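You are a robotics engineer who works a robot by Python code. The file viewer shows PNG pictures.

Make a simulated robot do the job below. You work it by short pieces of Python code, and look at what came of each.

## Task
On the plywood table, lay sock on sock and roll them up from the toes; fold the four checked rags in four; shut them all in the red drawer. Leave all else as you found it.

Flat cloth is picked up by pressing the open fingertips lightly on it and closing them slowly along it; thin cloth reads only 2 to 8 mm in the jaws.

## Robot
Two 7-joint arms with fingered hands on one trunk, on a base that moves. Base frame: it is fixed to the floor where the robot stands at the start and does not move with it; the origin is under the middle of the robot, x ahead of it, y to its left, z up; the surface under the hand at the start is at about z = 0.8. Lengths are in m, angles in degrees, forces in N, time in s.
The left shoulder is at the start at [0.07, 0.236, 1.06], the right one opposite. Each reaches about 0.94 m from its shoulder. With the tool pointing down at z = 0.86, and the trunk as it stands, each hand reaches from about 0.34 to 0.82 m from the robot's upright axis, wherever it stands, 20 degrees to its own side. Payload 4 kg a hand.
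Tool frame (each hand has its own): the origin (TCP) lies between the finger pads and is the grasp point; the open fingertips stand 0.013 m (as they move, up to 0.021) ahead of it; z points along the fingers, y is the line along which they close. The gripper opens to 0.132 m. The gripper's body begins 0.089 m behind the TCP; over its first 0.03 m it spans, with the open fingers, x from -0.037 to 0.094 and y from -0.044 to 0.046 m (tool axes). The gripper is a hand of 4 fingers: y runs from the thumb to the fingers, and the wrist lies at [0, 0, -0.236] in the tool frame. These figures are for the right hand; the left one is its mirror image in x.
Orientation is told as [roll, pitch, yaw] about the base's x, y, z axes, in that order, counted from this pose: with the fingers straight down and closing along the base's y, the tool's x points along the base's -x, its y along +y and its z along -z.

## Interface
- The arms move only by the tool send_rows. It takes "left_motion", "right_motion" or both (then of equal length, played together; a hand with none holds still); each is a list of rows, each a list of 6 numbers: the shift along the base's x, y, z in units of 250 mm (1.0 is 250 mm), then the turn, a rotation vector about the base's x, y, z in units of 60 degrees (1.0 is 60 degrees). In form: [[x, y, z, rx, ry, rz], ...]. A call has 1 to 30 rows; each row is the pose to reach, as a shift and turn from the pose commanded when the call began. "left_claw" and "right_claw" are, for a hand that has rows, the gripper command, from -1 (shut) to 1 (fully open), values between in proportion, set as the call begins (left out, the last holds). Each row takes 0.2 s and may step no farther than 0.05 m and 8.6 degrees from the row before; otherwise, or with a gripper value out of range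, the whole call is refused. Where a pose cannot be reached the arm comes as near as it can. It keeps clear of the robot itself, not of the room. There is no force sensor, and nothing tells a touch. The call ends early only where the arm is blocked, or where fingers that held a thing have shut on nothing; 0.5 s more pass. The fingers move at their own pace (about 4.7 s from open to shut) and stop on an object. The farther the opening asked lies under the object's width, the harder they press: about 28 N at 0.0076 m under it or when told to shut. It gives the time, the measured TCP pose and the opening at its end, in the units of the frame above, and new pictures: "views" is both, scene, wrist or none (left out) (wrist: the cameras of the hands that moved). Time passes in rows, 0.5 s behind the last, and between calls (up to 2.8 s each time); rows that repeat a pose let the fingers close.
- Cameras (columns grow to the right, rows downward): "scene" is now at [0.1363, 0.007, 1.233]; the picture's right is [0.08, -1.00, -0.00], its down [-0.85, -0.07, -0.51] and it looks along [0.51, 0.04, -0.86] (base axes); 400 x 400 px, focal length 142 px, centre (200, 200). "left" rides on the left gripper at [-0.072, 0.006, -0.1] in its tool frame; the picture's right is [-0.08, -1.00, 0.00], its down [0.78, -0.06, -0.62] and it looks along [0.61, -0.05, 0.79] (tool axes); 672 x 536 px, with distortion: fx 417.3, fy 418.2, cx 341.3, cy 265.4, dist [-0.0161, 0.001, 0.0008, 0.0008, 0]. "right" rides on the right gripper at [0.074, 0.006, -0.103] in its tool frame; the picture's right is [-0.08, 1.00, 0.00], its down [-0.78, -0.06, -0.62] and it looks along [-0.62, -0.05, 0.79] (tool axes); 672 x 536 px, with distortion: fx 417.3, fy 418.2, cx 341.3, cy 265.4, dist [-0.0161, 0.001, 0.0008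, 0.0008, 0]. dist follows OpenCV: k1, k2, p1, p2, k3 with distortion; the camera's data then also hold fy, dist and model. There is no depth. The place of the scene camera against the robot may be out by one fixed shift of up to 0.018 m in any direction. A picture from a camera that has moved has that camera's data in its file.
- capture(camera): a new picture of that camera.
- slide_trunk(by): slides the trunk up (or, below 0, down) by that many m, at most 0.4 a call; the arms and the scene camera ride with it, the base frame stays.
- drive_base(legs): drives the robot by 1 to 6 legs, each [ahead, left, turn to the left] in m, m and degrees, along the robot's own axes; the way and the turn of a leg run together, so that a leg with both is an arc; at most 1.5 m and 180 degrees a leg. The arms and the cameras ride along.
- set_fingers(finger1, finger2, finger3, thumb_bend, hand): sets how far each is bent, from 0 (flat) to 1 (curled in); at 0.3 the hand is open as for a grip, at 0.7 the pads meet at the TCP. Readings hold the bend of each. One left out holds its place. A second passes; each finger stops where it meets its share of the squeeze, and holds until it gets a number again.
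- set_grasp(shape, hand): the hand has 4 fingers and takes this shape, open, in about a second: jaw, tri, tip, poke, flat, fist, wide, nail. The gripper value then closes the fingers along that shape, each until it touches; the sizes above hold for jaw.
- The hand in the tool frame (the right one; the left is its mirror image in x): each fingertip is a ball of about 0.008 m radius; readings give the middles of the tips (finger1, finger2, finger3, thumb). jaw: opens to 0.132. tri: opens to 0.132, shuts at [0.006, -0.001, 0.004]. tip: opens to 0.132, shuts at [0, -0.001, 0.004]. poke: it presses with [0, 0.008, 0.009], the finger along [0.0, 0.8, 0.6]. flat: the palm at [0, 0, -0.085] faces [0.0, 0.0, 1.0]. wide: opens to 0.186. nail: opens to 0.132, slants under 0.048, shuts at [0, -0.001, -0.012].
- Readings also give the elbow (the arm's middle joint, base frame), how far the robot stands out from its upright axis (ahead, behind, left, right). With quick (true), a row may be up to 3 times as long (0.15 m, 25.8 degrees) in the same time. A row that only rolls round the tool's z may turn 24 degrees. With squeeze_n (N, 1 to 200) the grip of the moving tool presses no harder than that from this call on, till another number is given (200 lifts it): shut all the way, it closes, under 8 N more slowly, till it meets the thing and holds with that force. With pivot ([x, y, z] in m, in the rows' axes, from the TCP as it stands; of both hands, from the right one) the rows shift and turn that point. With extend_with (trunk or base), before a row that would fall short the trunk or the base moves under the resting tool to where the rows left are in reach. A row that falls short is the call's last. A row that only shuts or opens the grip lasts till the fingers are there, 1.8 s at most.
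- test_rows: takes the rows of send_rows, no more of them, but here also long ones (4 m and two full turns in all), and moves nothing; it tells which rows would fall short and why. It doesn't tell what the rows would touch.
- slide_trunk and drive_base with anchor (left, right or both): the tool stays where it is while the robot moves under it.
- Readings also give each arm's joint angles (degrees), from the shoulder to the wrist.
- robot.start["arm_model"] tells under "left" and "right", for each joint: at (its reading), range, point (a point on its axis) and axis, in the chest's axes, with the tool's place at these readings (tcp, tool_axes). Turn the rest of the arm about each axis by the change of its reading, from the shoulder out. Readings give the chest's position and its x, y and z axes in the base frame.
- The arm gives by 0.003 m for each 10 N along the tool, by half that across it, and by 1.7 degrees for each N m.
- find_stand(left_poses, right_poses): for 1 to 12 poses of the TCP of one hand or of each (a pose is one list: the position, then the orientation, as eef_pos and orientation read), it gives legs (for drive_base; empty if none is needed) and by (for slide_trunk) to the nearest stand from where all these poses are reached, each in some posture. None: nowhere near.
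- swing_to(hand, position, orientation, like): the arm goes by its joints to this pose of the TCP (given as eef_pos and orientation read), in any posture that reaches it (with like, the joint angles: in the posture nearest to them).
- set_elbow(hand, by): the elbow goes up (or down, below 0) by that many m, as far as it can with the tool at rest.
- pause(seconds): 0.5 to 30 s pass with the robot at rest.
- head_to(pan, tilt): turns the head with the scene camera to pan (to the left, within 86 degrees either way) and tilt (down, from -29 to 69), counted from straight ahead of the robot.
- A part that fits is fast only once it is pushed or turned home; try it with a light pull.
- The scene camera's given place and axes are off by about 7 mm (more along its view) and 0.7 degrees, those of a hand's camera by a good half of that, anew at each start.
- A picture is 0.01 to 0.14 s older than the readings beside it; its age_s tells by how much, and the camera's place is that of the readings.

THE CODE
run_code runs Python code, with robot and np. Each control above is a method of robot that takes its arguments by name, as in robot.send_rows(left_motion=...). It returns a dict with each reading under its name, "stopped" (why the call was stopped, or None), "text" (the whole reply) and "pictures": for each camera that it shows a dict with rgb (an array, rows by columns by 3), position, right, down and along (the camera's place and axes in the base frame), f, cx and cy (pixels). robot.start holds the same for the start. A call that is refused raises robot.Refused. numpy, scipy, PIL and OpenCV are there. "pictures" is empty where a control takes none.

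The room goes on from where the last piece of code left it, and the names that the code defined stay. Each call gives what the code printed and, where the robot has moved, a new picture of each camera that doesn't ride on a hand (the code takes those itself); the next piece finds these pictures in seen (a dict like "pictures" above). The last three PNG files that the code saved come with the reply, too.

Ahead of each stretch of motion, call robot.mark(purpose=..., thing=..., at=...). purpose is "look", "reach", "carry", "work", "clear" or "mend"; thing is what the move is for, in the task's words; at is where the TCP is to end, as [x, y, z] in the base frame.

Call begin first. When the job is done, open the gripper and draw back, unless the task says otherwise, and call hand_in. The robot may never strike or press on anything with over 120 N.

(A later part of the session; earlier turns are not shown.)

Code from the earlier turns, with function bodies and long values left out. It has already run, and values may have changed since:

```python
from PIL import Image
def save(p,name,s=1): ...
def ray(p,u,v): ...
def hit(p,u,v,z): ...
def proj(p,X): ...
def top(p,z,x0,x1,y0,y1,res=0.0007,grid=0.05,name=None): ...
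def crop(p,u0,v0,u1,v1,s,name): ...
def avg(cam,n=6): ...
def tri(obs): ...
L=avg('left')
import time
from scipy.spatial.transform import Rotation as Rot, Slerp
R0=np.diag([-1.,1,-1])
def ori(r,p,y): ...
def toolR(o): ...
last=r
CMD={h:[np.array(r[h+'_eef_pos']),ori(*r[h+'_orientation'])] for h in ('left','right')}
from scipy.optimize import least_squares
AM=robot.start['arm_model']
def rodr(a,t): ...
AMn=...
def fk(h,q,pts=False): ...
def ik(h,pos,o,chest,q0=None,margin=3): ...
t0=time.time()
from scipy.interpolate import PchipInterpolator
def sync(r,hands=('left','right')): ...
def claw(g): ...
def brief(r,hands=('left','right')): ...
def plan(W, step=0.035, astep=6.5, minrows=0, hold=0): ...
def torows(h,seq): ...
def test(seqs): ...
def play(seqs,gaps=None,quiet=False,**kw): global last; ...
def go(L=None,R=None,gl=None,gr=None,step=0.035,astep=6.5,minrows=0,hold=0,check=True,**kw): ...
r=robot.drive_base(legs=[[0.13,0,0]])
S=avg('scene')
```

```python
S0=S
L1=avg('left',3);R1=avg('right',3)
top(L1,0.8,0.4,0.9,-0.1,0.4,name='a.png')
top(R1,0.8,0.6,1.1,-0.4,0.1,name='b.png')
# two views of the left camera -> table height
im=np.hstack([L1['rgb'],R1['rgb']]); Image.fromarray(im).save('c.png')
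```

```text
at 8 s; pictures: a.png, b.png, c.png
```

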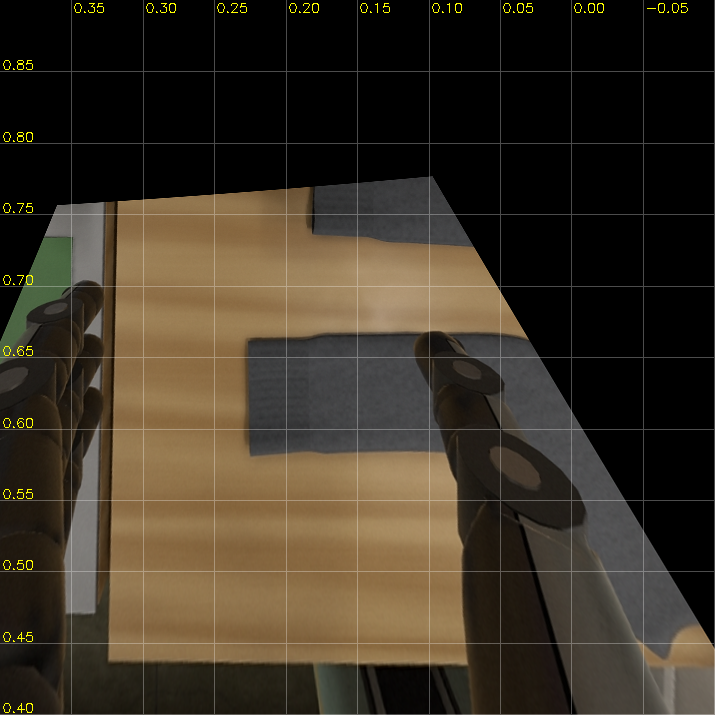

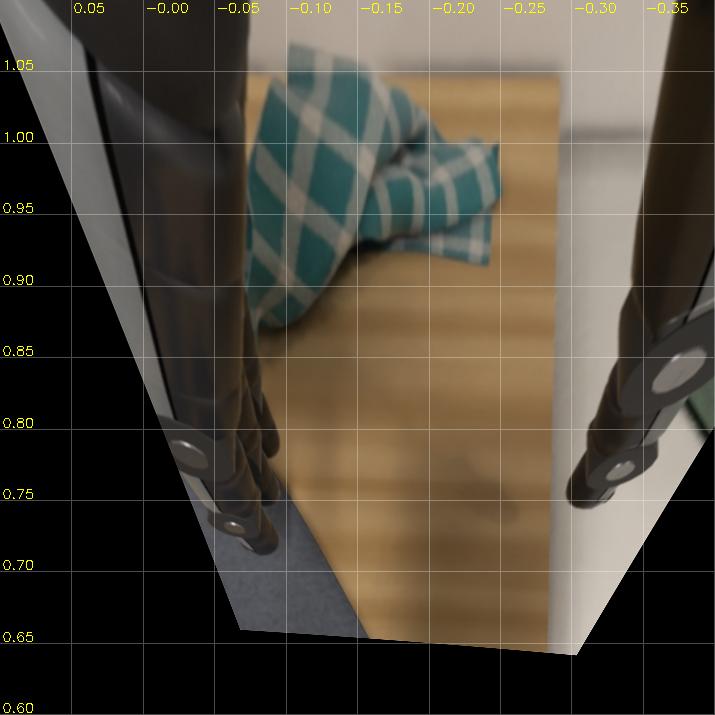

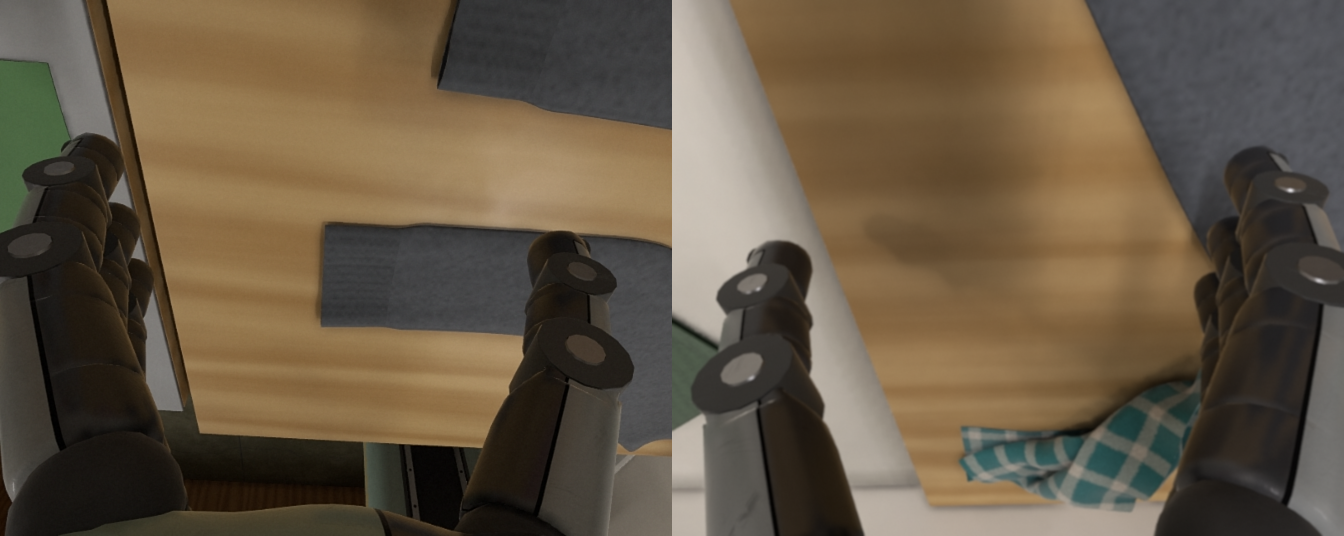

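```python
print(tri([(L,176,340),(L1,199,433)]),tri([(L,333.3,146.7),(L1,321,326)]))
robot.mark(purpose="reach",thing="the far sock's cuff and toe",at=[0.779,0.13,0.84])
r=go(L=[([0.779,0.13,0.84],ori(0,0,-4))],R=[([0.623,-0.124,0.84],ori(0,0,-59))],gl=0.05,gr=0.05,minrows=13)
print(r['left_fingertips'],r['right_fingertips'],r['left_bend'])
def look(cams=('left','right'),name='w.png'):
    global PL,PR
    ims=[]
    for c in cams:
        p=robot.capture(camera=c)['pictures'][c]
        if c=='left': PL=p
        else: PR=p
        ims.append(p['rgb'])
    Image.fromarray(np.hstack(ims)).save(name)
look()
a=top(PL,0.8,0.55,0.9,-0.05,0.3);b=top(PR,0.8,0.5,0.85,-0.3,0.05);Image.fromarray(np.hstack([a[:499],b[:499]])).save('a.png')
```

```text
(array([0.4143, 0.3309, 0.7874]), [array([-0.6,  0.2]), array([ 0.5, -0.2])]) (array([0.5734, 0.2249, 0.7925]), [array([-0.,  0.]), array([ 0., -0.])])
left [0.7776 0.1302 0.8409] [-0.2, -0.1, -4.1] err [-1.4  0.2  0.9] gap 0.0504 q [118.0, 9.8, -129.4, 68.2, -67.9, 37.8, -127.8]
right [ 0.6214 -0.1235  0.8414] [-0.1, -0.1, -58.9] err [-1.6  0.5  1.4] gap 0.0496 q [122.0, 27.2, -114.6, 109.8, -72.0, 23.3, 139.1]
[[-0.0227, 0.0326, 0.0052], [0.0003, 0.0333, 0.0052], [0.0227, 0.0334, 0.0045], [-0.0002, -0.0343, 0.0039]] [[0.0232, 0.0334, 0.004], [0.0004, 0.0329, 0.0054], [-0.0224, 0.0324, 0.0053], [-0.0006, -0.0347, 0.0033]] [0.55, 0.55, 0.55, 0.55]
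at 12 s; pictures: scene, w.png, a.png
```

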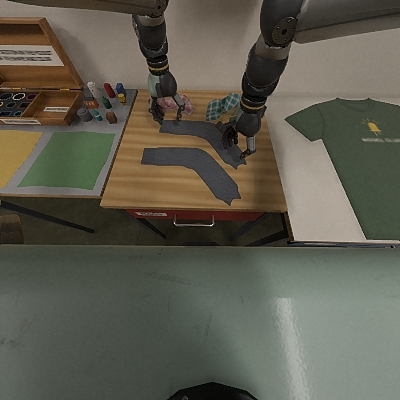

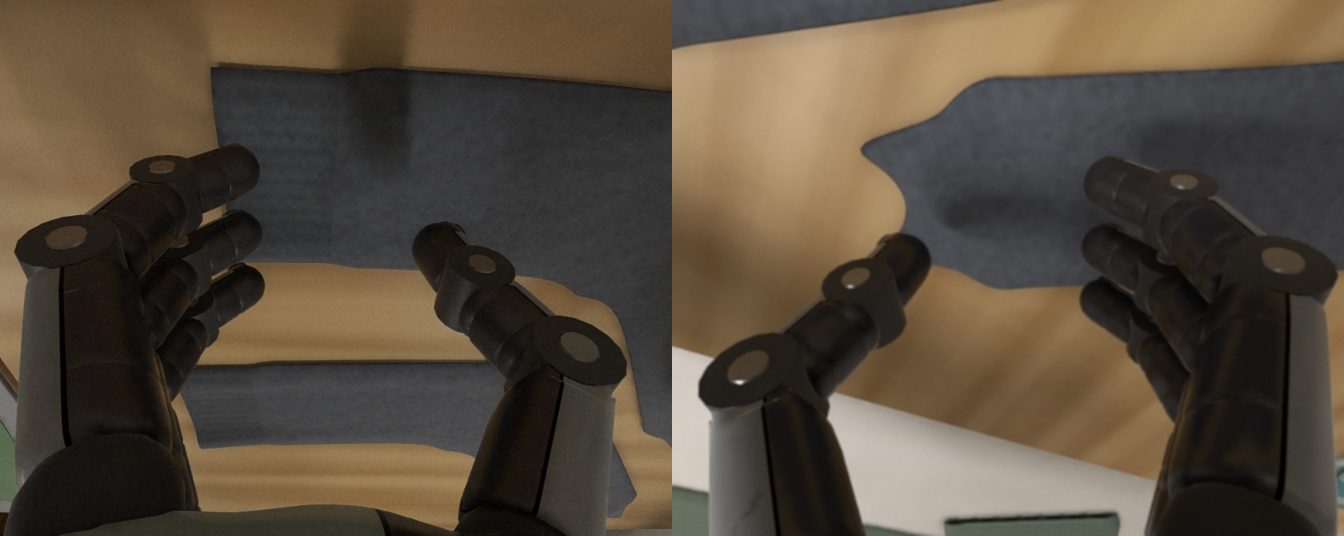

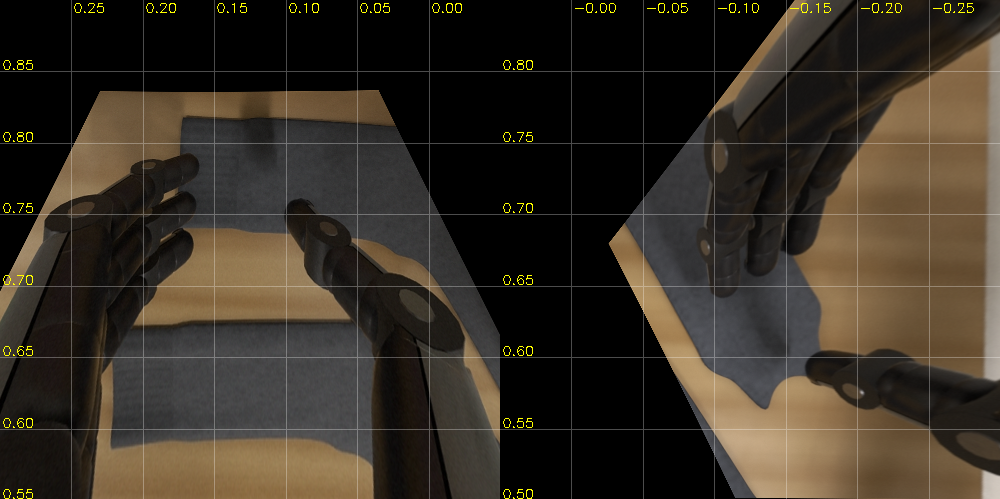

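```python
def tips(r,hs=('left','right')):
    for h in hs: print('  ',h,'bend',r[h+'_bend'],'tips',(np.array(r[h+'_fingertips'])*1000).round(1)[:,1:].tolist())
r=go(L=[([0.779,0.131,0.810],None)],R=[([0.623,-0.125,0.810],None)],minrows=3); tips(r)
r=go(L=[([0.779,0.131,0.805],None)],R=[([0.623,-0.125,0.805],None)],minrows=1); tips(r)
look()
```

```text
left [0.7766 0.131  0.8123] [-0.1, -0.1, -4.1] err [-2.4  0.   2.3] gap 0.0506 q [115.2, 10.3, -129.4, 68.8, -65.9, 35.1, -126.7]
right [ 0.6222 -0.1245  0.8172] [0.2, -0.2, -58.9] err [-0.8  0.5  7.2] gap 0.0498 q [120.0, 27.0, -116.5, 110.1, -69.6, 20.3, 139.5]
   left bend [0.55, 0.55, 0.55, 0.55] tips [[32.6, 5.2], [33.3, 5.2], [33.4, 4.5], [-34.3, 3.9]]
   right bend [0.56, 0.56, 0.56, 0.55] tips [[32.4, 4.7], [32.1, 5.5], [32.0, 5.5], [-34.7, 3.3]]
left [0.7765 0.1307 0.8111] [0.3, -0.4, -4.1] err [-2.5 -0.3  6.1] gap 0.0509 q [115.0, 10.1, -129.5, 68.7, -65.9, 34.7, -126.5]
right [ 0.6218 -0.1246  0.8174] [0.4, -0.3, -58.9] err [-1.2  0.4 12.4] gap 0.049 q [119.8, 27.0, -116.5, 110.0, -69.7, 20.2, 139.5]
   left bend [0.55, 0.55, 0.55, 0.55] tips [[32.6, 5.2], [33.3, 5.2], [33.4, 4.5], [-34.3, 3.9]]
   right bend [0.55, 0.55, 0.55, 0.55] tips [[32.4, 4.7], [32.1, 5.5], [32.0, 5.5], [-33.7, 4.1]]
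at 14 s; pictures: scene, w.png
```

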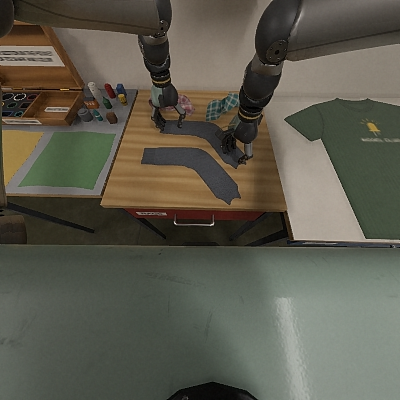

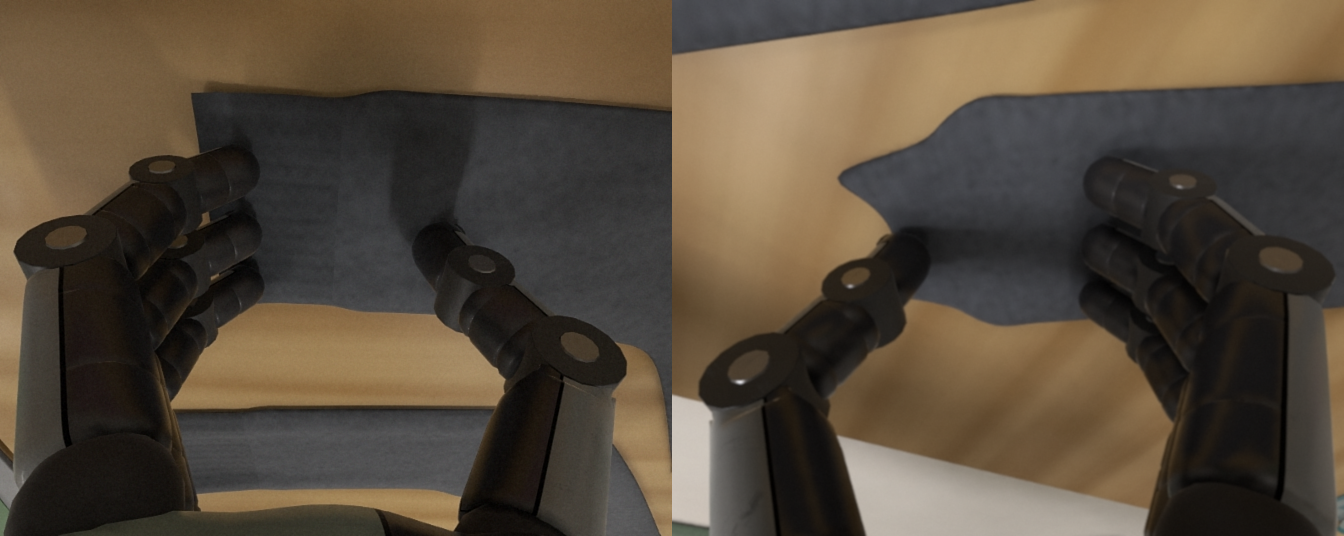

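```python
robot.mark(purpose="reach",thing="the far sock's cuff and toe",at=[0.779,0.131,0.808])
r=go(L=[([0.779,0.131,0.808],None)],R=[([0.623,-0.125,0.8135],None)],gl=0,gr=0,minrows=1,hold=8); tips(r)
look()
```

```text
left [0.7765 0.1301 0.8118] [-0.2, -0.2, -4.1] err [-2.5 -0.9  3.8] gap 0.0066 q [115.2, 10.5, -129.3, 69.1, -65.8, 34.9, -126.5]
right [ 0.6232 -0.1237  0.8187] [0.4, -0.1, -58.8] err [0.2 1.3 5.2] gap 0.0 q [120.0, 27.1, -116.2, 110.1, -69.8, 20.3, 139.4]
   left bend [0.7, 0.69, 0.69, 0.67] tips [[7.9, 4.9], [8.5, 5.0], [10.4, 4.7], [-16.4, 3.8]]
   right bend [0.7, 0.69, 0.68, 0.7] tips [[7.0, 6.2], [8.8, 5.3], [11.3, 5.6], [-10.1, 3.8]]
at 16 s; pictures: scene, w.png
```

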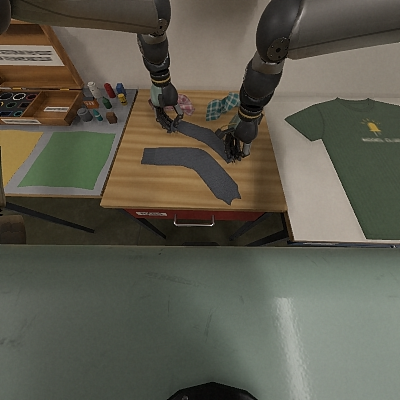

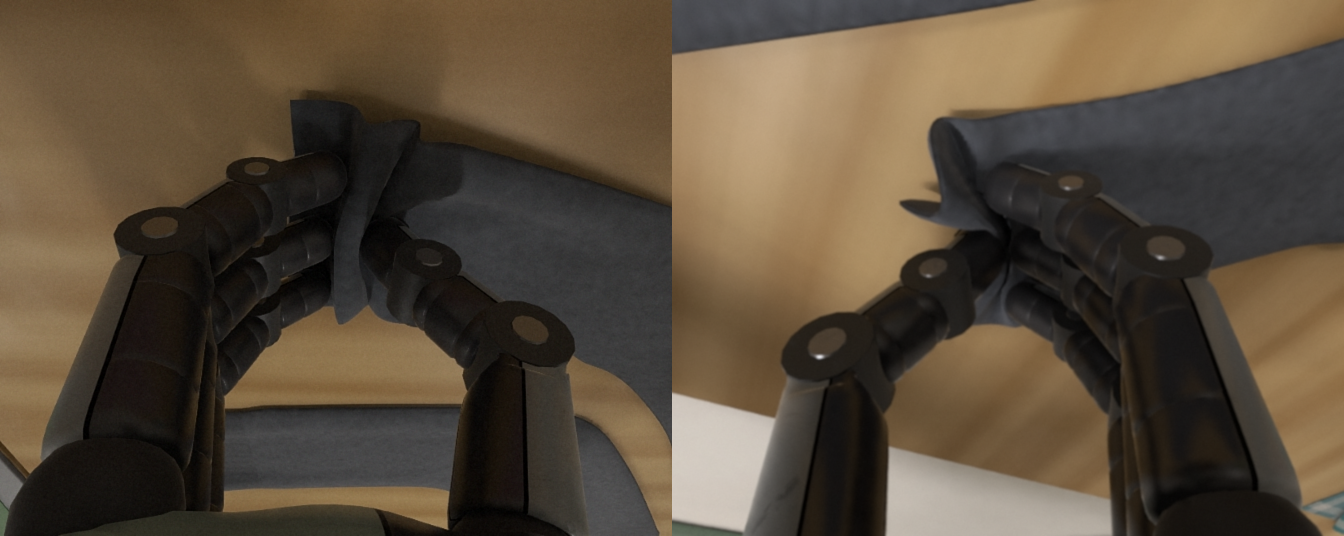

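```python
robot.mark(purpose="carry",thing="the far sock",at=[0.715,0.112,0.92])
r=go(L=[([0.772,0.122,0.86],None),([0.715,0.112,0.92],ori(0,0,-2))],R=[([0.625,-0.120,0.865],None),([0.598,-0.118,0.925],ori(0,0,-57))],step=0.02)
look()
S=avg('scene',4); crop(S,110,70,300,230,5,'a.png')
```

```text
left [0.7131 0.1118 0.9216] [0.0, -0.2, -2.0] err [-1.9 -0.2  1.6] gap 0.0 q [129.2, 14.3, -123.6, 83.3, -72.6, 39.6, -118.1]
right [ 0.5965 -0.118   0.9268] [0.1, 0.0, -56.9] err [-1.5  0.   1.8] gap 0.0 q [136.8, 26.0, -117.2, 112.3, -69.9, 36.2, 139.7]
at 20 s; pictures: scene, w.png, a.png
```

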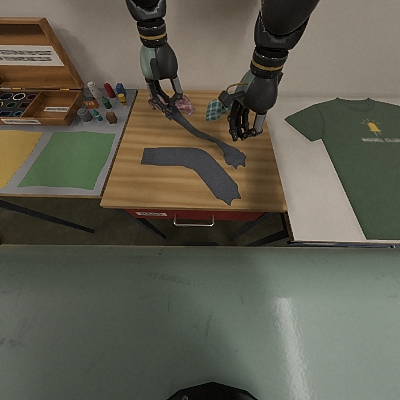

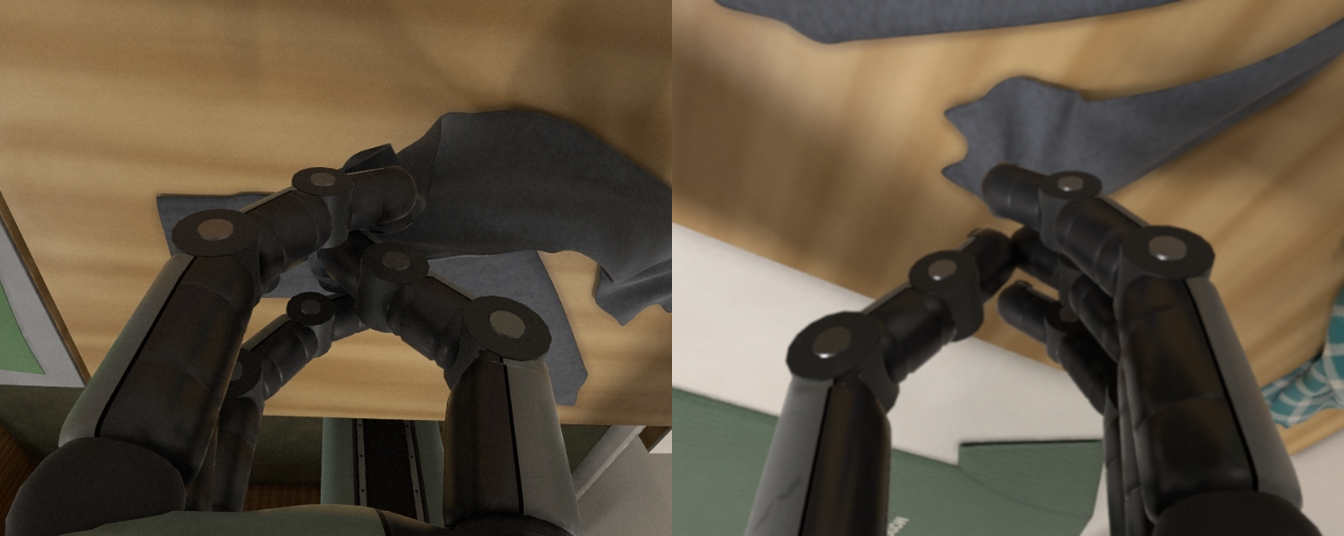

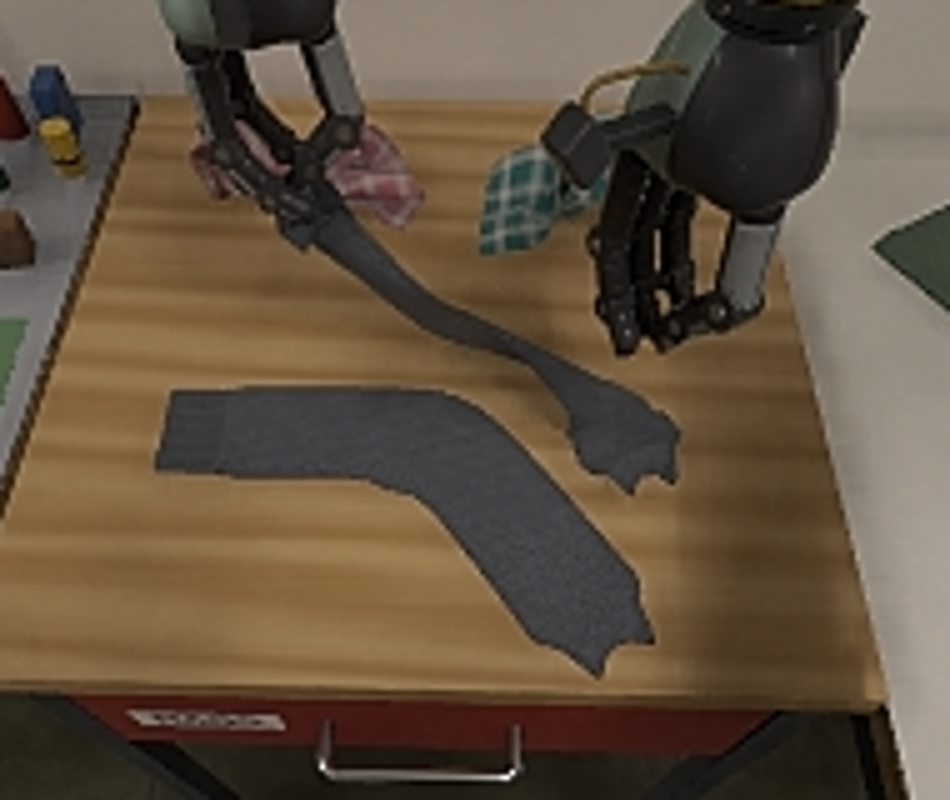

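```python
tips(last)
a=top(PL,0.8,0.5,0.85,-0.25,0.1);b=top(PR,0.802,0.5,0.85,-0.3,0.05);c=top(S,0.8,0.5,0.85,-0.3,0.05)
Image.fromarray(np.hstack([a[:499],b[:499],c[:499]])).save('a.png')
crop(PL,200,100,560,380,3,'b.png')
```

```text
left bend [0.8, 0.67, 0.79, 0.71] tips [[-13.8, -1.4], [10.9, 8.2], [-12.2, -2.4], [-2.5, -1.3]]
   right bend [0.72, 0.69, 0.72, 0.7] tips [[3.6, 4.9], [9.6, 7.3], [2.6, 5.5], [-5.5, 2.8]]
at 20 s; pictures: a.png, b.png
```

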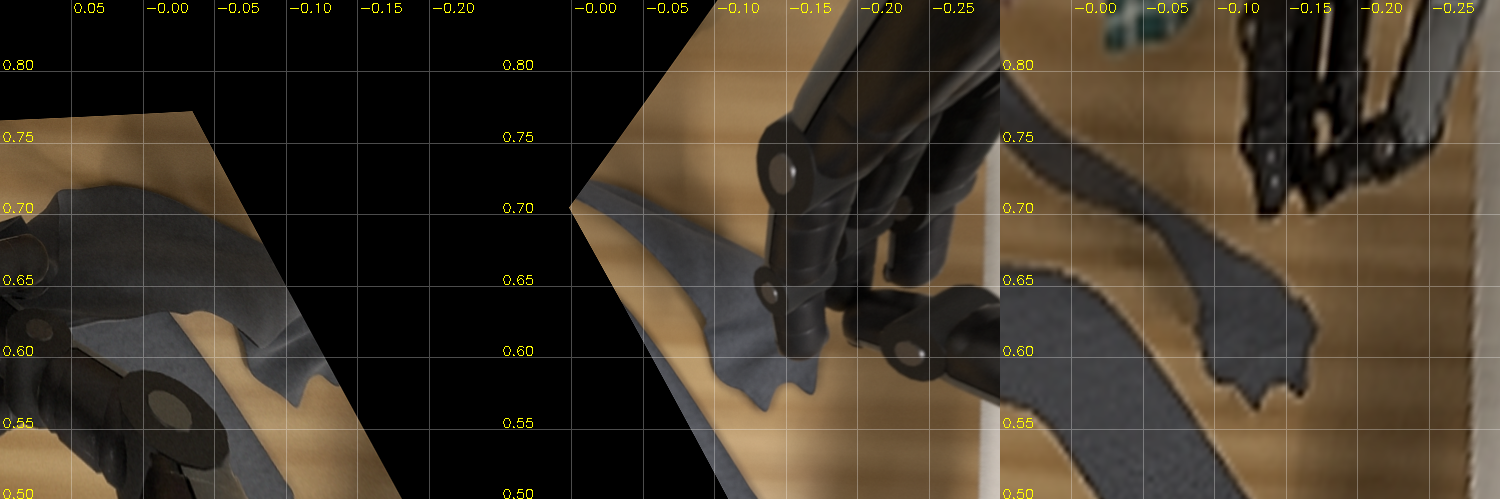

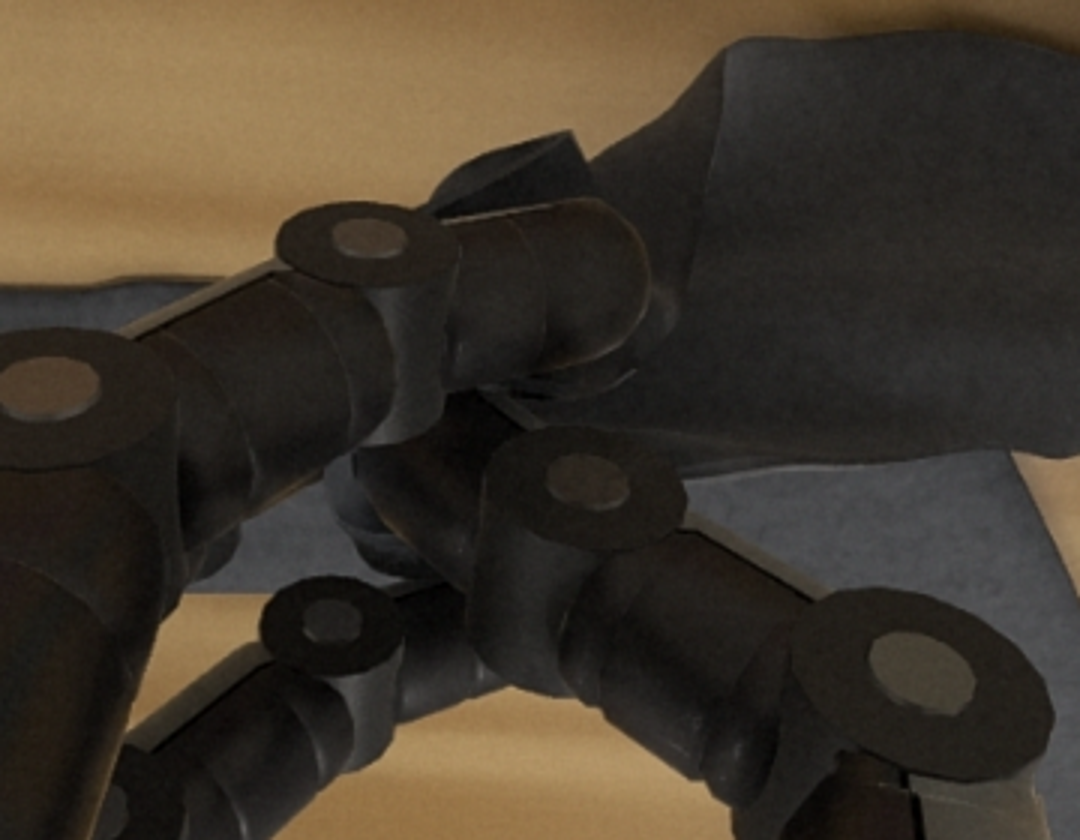

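```python
robot.mark(purpose="mend",thing="the far sock's toe",at=[0.633,-0.123,0.8145])
r=robot.set_grasp(shape="tip",hand="right"); tips(r,['right']); print(r['right_fingertips'])
r=go(L=[([0.715,0.102,0.88],None)],R=[([0.633,-0.123,0.835],ori(0,0,-62))],gr=0.05,minrows=13)
print(r['right_fingertips'])
look()
b=top(PR,0.802,0.5,0.85,-0.3,0.05,name='a.png')
```

```text
right bend [0.12, 0.31, 0.09, 0.31] tips [[90.6, -2.3], [73.1, 6.1], [94.7, -6.2], [-70.3, 5.2]]
[[0.0228, 0.0906, -0.0023], [0.0003, 0.0731, 0.0061], [-0.0229, 0.0947, -0.0062], [0.0006, -0.0703, 0.0052]]
left [0.7128 0.1021 0.8813] [0.0, -0.1, -2.0] err [-2.2  0.1  1.3] gap 0.0 q [125.1, 14.4, -122.9, 85.2, -70.0, 35.3, -114.7]
right [ 0.631  -0.1228  0.8357] [-0.3, 0.0, -61.9] err [-2.   0.2  0.7] gap 0.0493 q [125.9, 24.3, -121.9, 108.4, -65.1, 25.9, 142.5]
[[0.0227, 0.0988, -0.0092], [0.0005, 0.0334, 0.0058], [-0.0231, 0.1031, -0.0131], [0.0001, -0.0355, 0.0045]]
at 25 s; pictures: scene, w.png, a.png
```

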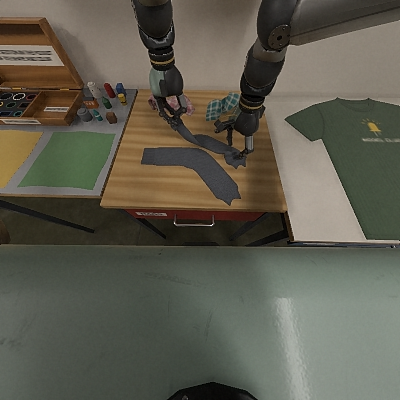

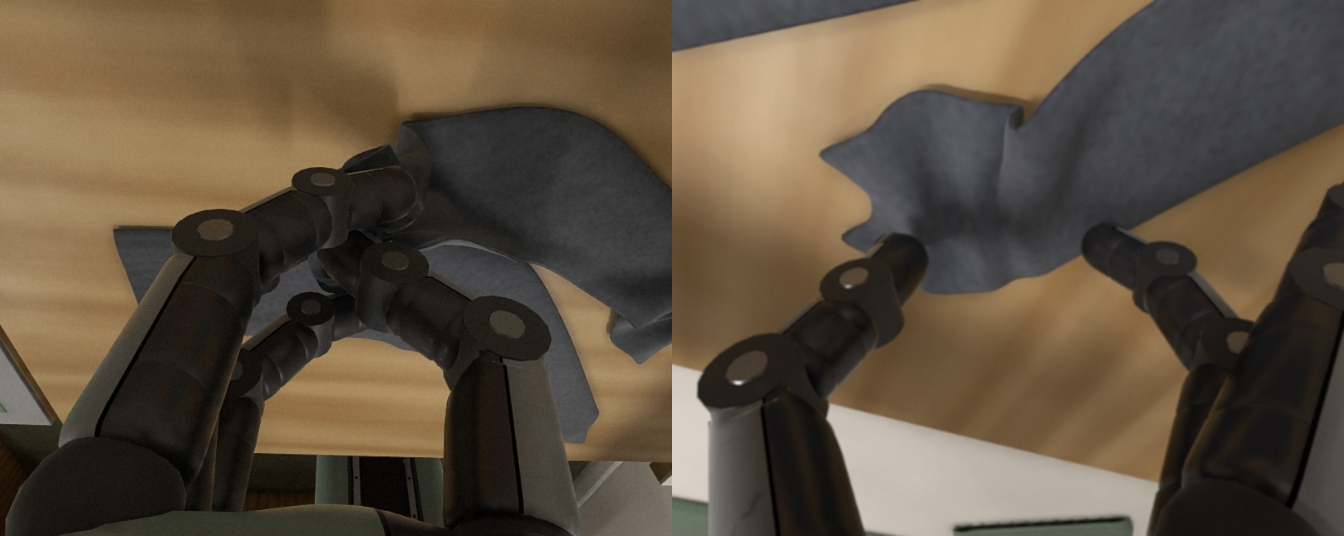

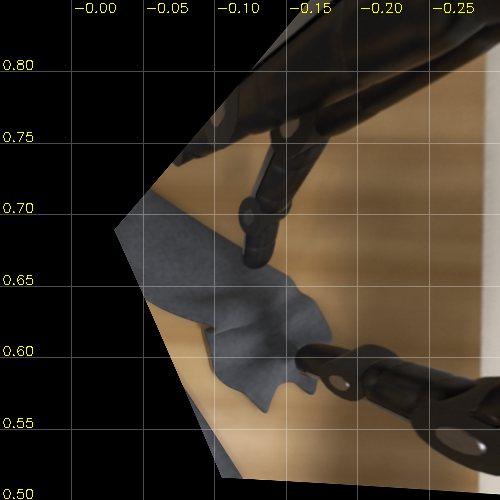

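```python
r=go(R=[([0.630,-0.119,0.8135],ori(0,0,-53))],minrows=3)
r=go(R=[(None,None)],gr=0,hold=8,squeeze_n=12); tips(r,['right'])
look()
```

```text
right [ 0.6284 -0.1187  0.8177] [0.0, -0.1, -53.0] err [-1.6  0.3  4.2] gap 0.0498 q [124.3, 23.6, -122.8, 109.1, -63.2, 23.5, 135.1]
right [ 0.6282 -0.1184  0.8179] [0.0, -0.1, -53.0] err [-1.8  0.6  4.4] gap 0.0026 q [124.3, 23.6, -122.8, 109.1, -63.2, 23.6, 135.0]
   right bend [0.26, 0.7, 0.25, 0.69] tips [[78.6, 4.2], [8.9, 5.5], [78.5, 4.0], [-10.2, 2.8]]
at 30 s; pictures: scene, w.png
```

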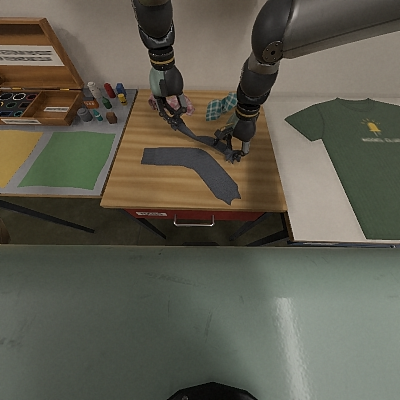

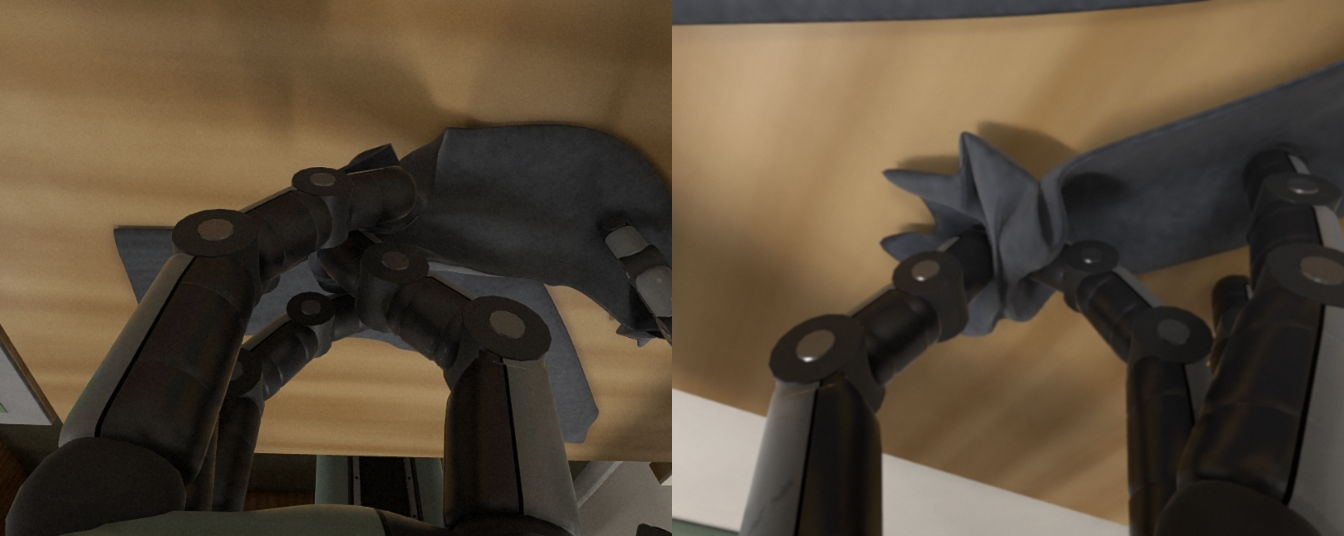

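```python
robot.mark(purpose="carry",thing="the far sock",at=[0.598,-0.112,0.925])
r=go(L=[([0.715,0.104,0.895],None),([0.712,0.108,0.92],None)],R=[([0.625,-0.112,0.86],None),([0.598,-0.108,0.925],ori(0,0,-55))],step=0.02); tips(r)
look()
S=avg('scene',4); crop(S,110,70,300,230,5,'a.png')
```

```text
left [0.709  0.1077 0.9217] [0.0, -0.1, -2.0] err [-3.  -0.3  1.7] gap 0.0 q [129.1, 14.4, -122.7, 84.2, -73.0, 39.2, -117.3]
right [ 0.5955 -0.1083  0.9264] [-0.3, -0.1, -55.0] err [-2.5 -0.3  1.4] gap 0.0 q [136.4, 24.4, -116.6, 111.8, -69.7, 36.6, 138.9]
   left bend [0.8, 0.67, 0.79, 0.71] tips [[-13.8, -1.4], [10.9, 8.2], [-12.2, -2.4], [-2.5, -1.3]]
   right bend [0.23, 0.7, 0.23, 0.71] tips [[80.6, 2.0], [6.0, 6.0], [82.0, 2.5], [-8.6, 2.1]]
at 33 s; pictures: scene, w.png, a.png
```

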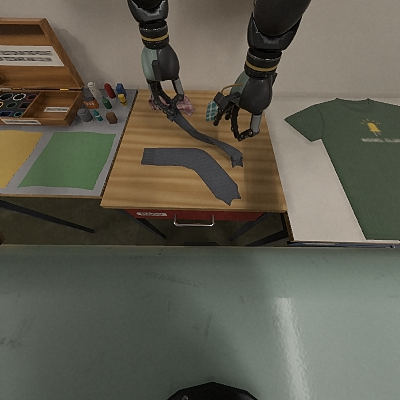

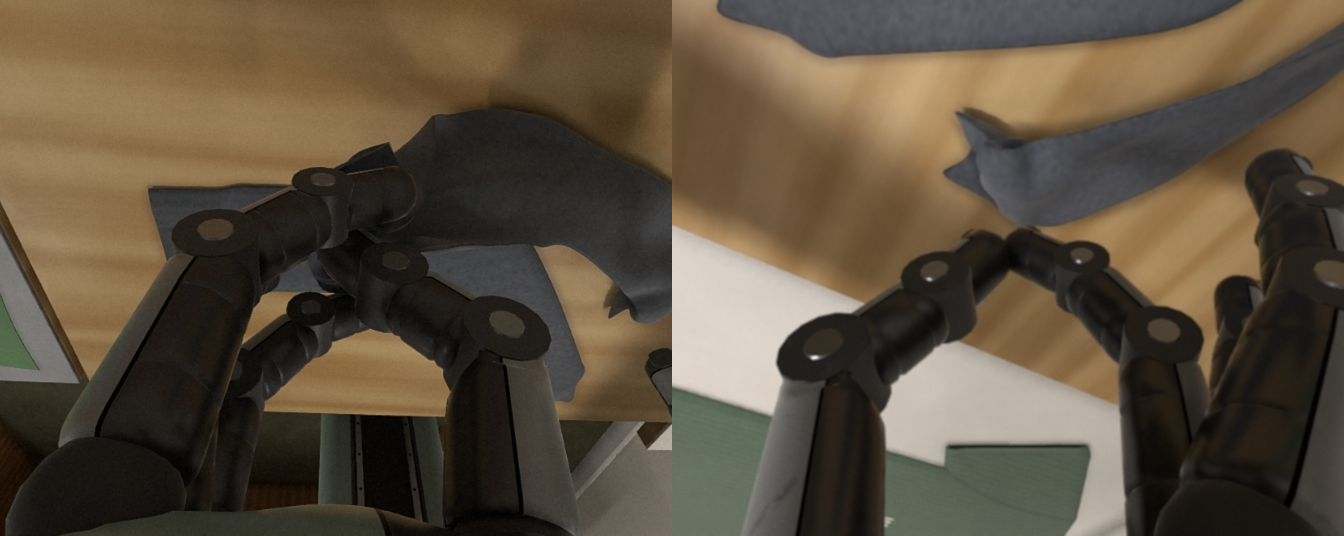

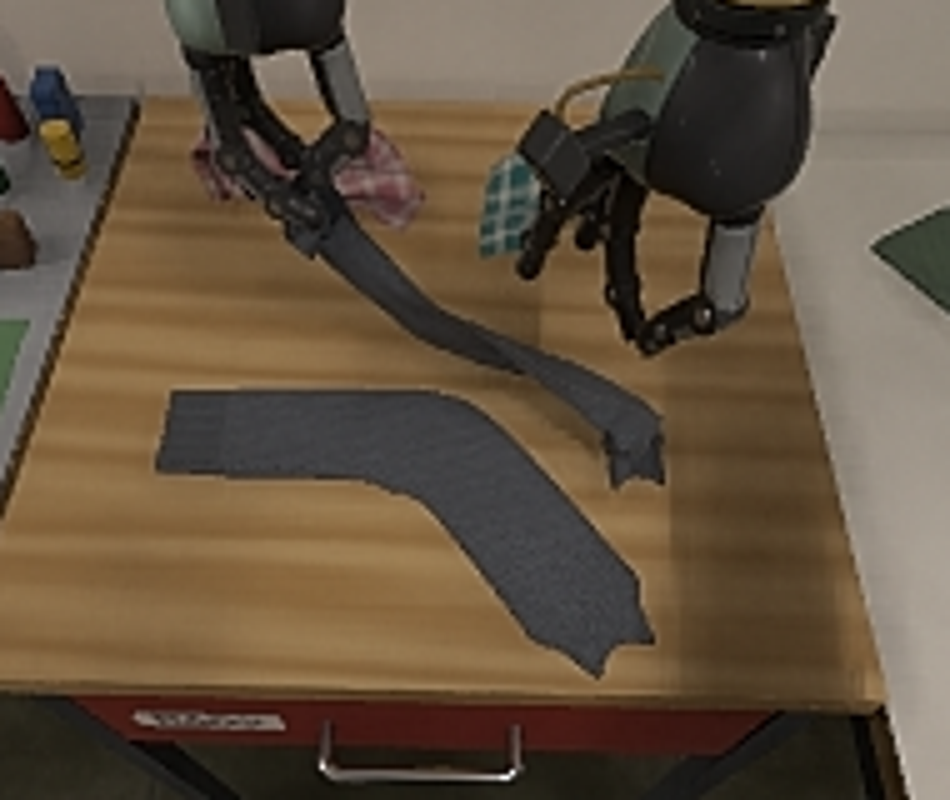

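```python
PR=avg('right',3);PL=avg('left',3)
a=top(PL,0.8,0.5,0.75,-0.22,0.03,res=0.0005);b=top(PR,0.803,0.5,0.75,-0.22,0.03,res=0.0005)
Image.fromarray(np.hstack([a[:499],b[:499]])).save('a.png')
crop(PR,240,20,672,260,2.5,'b.png')
```

```text
at 33 s; pictures: a.png, b.png
```

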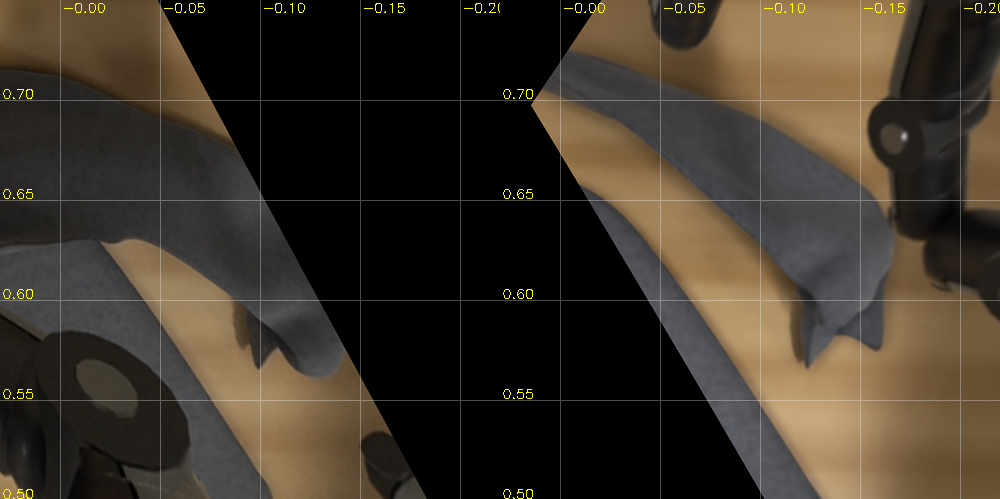

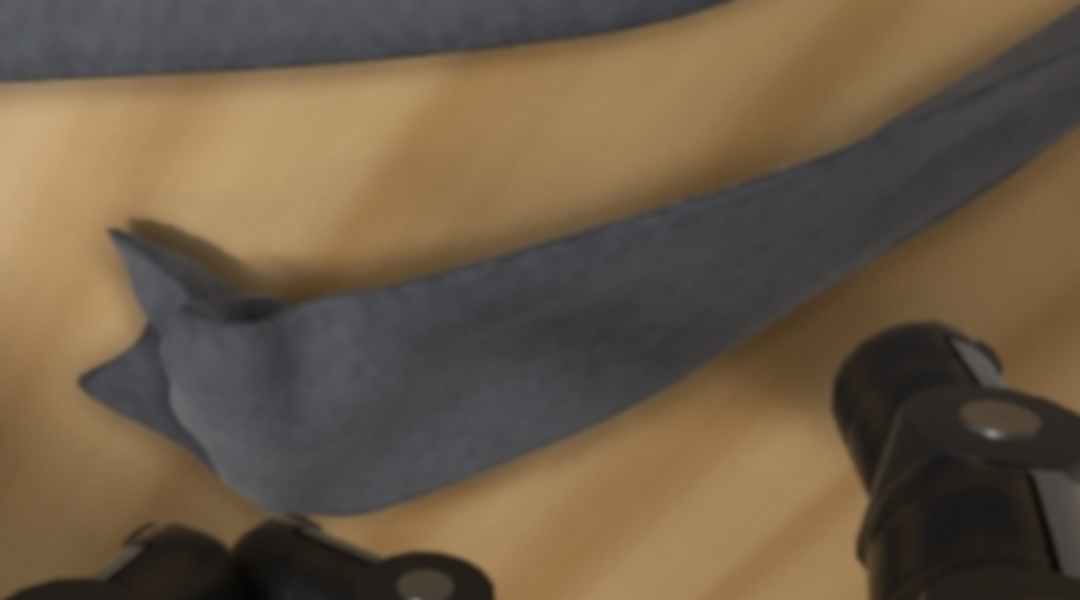

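```python
for o in [ori(0,0,-50),ori(0,-20,-50),ori(-20,0,-50)]:
    s=plan({'left':[([0.68,0.05,1.05],ori(0,0,-20)),([0.52,-0.06,1.16],o)],'right':[([0.58,-0.2,0.92],None),([0.52,-0.27,0.90],ori(0,0,-20))]})
    print(test(s))
print(ik('left',[0.52,-0.06,1.16],ori(0,0,-50),last['chest position']))
print(ik('left',[0.52,-0.06,1.16],ori(0,0,-50),np.array(last['chest position'])+[0,0,0.15]))
```

```text
every row is in reach
every row is in reach
every row is in reach
(array([ 167.        ,   -7.36100727, -122.55984647,   79.95330911,
        -66.3322809 ,   82.54063479, -148.67109613]), np.float64(0.005013522663411361))
(array([ 147.62678746,    2.88499899, -108.15883858,  101.81198524,
        -60.30910469,   53.33459241, -125.9455191 ]), np.float64(0.0013608313915847773))
at 33 s; pictures: scene
```

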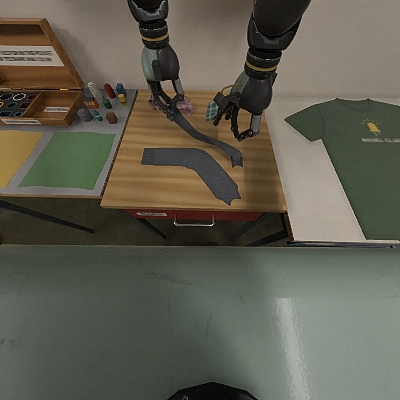

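```python
robot.mark(purpose="mend",thing="the far sock, to hang it straight",at=[0.56,-0.03,1.16])
r=robot.slide_trunk(by=0.12); 
for h in CMD: CMD[h][0]=CMD[h][0]+[0,0,0.12]
brief(r)
r=go(L=[([0.68,0.05,1.13],ori(0,0,-20)),([0.56,-0.03,1.17],ori(0,0,-50))],R=[([0.57,-0.21,0.97],ori(0,0,-30)),([0.52,-0.26,0.91],ori(0,0,-10))],gr=0.05,step=0.025,hold=3)
look()
S=avg('scene',4); crop(S,110,40,300,240,5,'a.png')
```

```text
left [0.709  0.105  1.0391] [-0.1, 0.0, -2.1] err [-3.  -3.  -0.9] gap 0.0 q [129.0, 14.4, -122.7, 84.4, -72.6, 39.2, -117.0]
right [ 0.5961 -0.109   1.0459] [-0.4, 0.0, -55.0] err [-1.9 -1.   0.9] gap 0.0 q [136.6, 24.3, -116.8, 111.8, -69.5, 36.8, 139.0]
left [ 0.5579 -0.03    1.1715] [0.1, -0.1, -49.8] err [-2.1 -0.   1.5] gap 0.0 q [150.3, 4.3, -111.8, 94.6, -68.2, 58.3, -139.8]
right [ 0.5181 -0.2605  0.9116] [0.2, 0.2, -10.1] err [-1.9 -0.5  1.6] gap 0.0499 q [131.0, 52.8, -130.2, 135.0, -69.2, 12.6, 86.1]
at 39 s; pictures: scene, w.png, a.png
```

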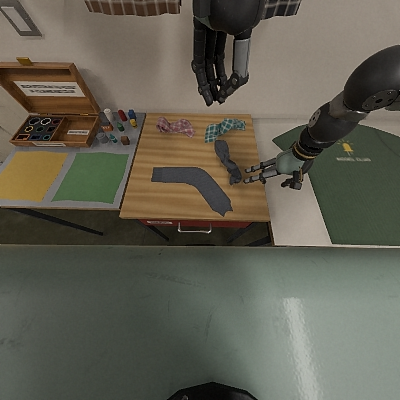

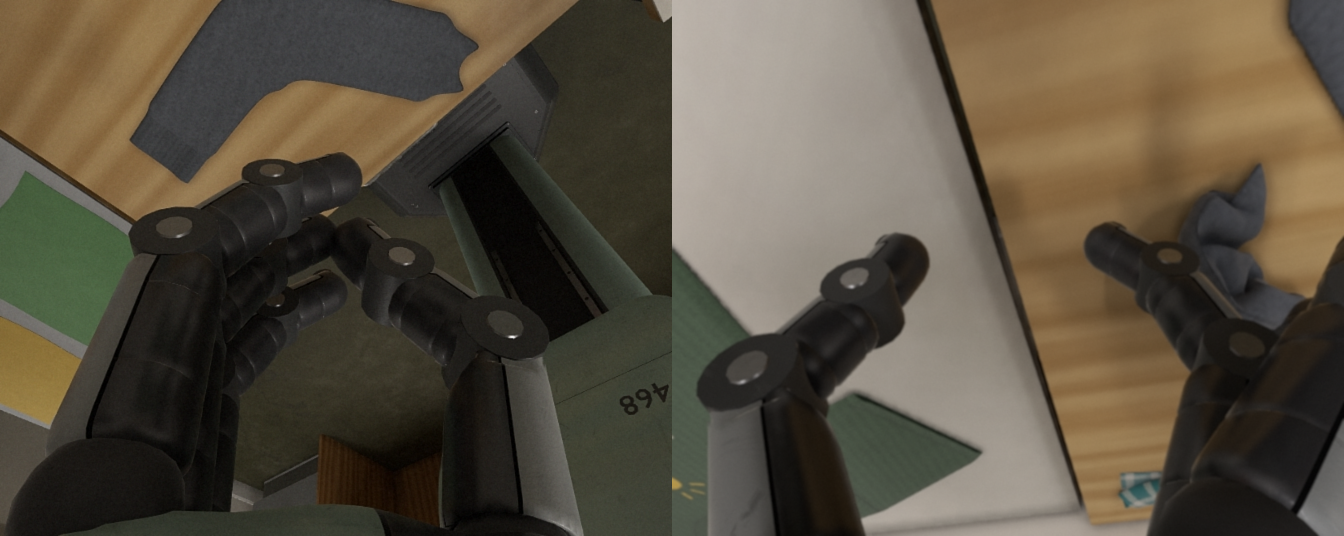

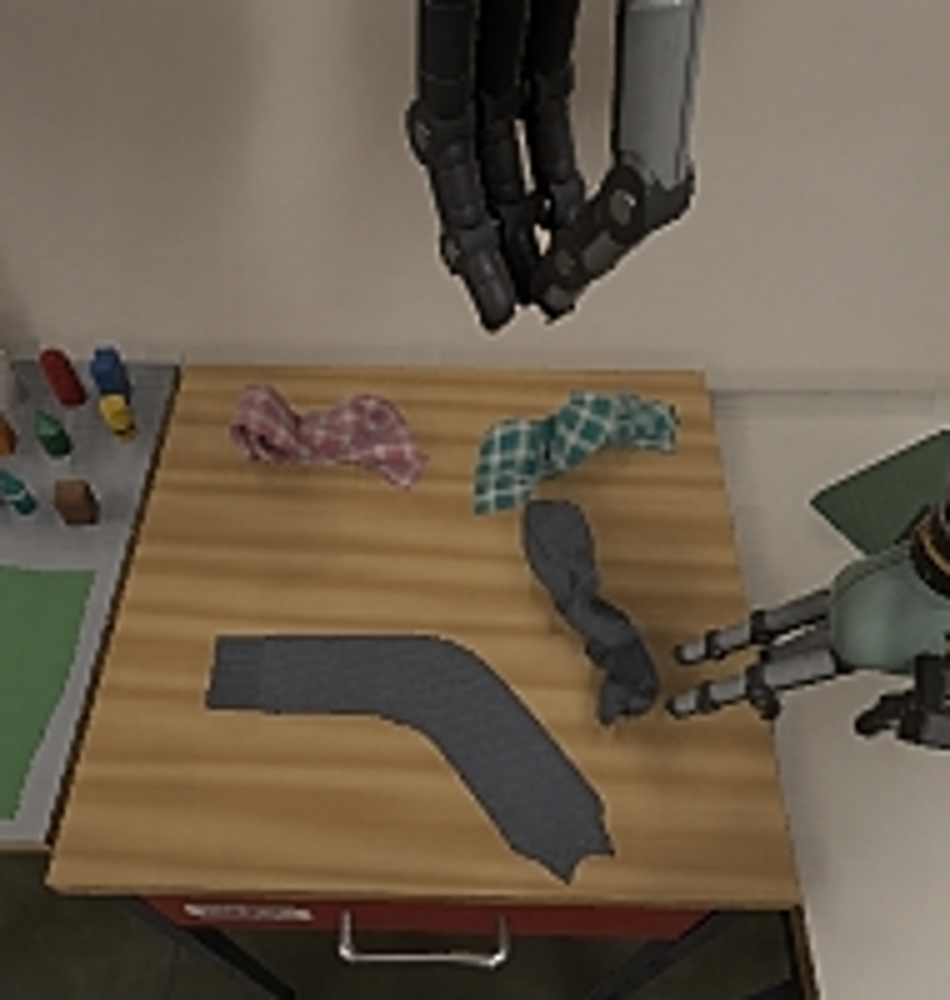

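```python
tips(last)
PR=avg('right',3)
b=top(PR,0.803,0.5,0.8,-0.26,0.0,res=0.0005);c=top(S,0.8,0.5,0.9,-0.26,0.05,res=0.0005,name='c.png')
Image.fromarray(b).save('a.png')
crop(PR,450,120,672,380,4,'b.png')
```

```text
left bend [0.72, 0.7, 0.72, 0.71] tips [[1.5, 4.4], [8.0, 5.7], [2.3, 4.5], [-6.9, 2.4]]
   right bend [0.01, 0.55, 0.03, 0.55] tips [[102.1, -12.4], [33.3, 6.3], [99.7, -10.6], [-35.1, 3.9]]
at 39 s; pictures: c.png, a.png, b.png
```

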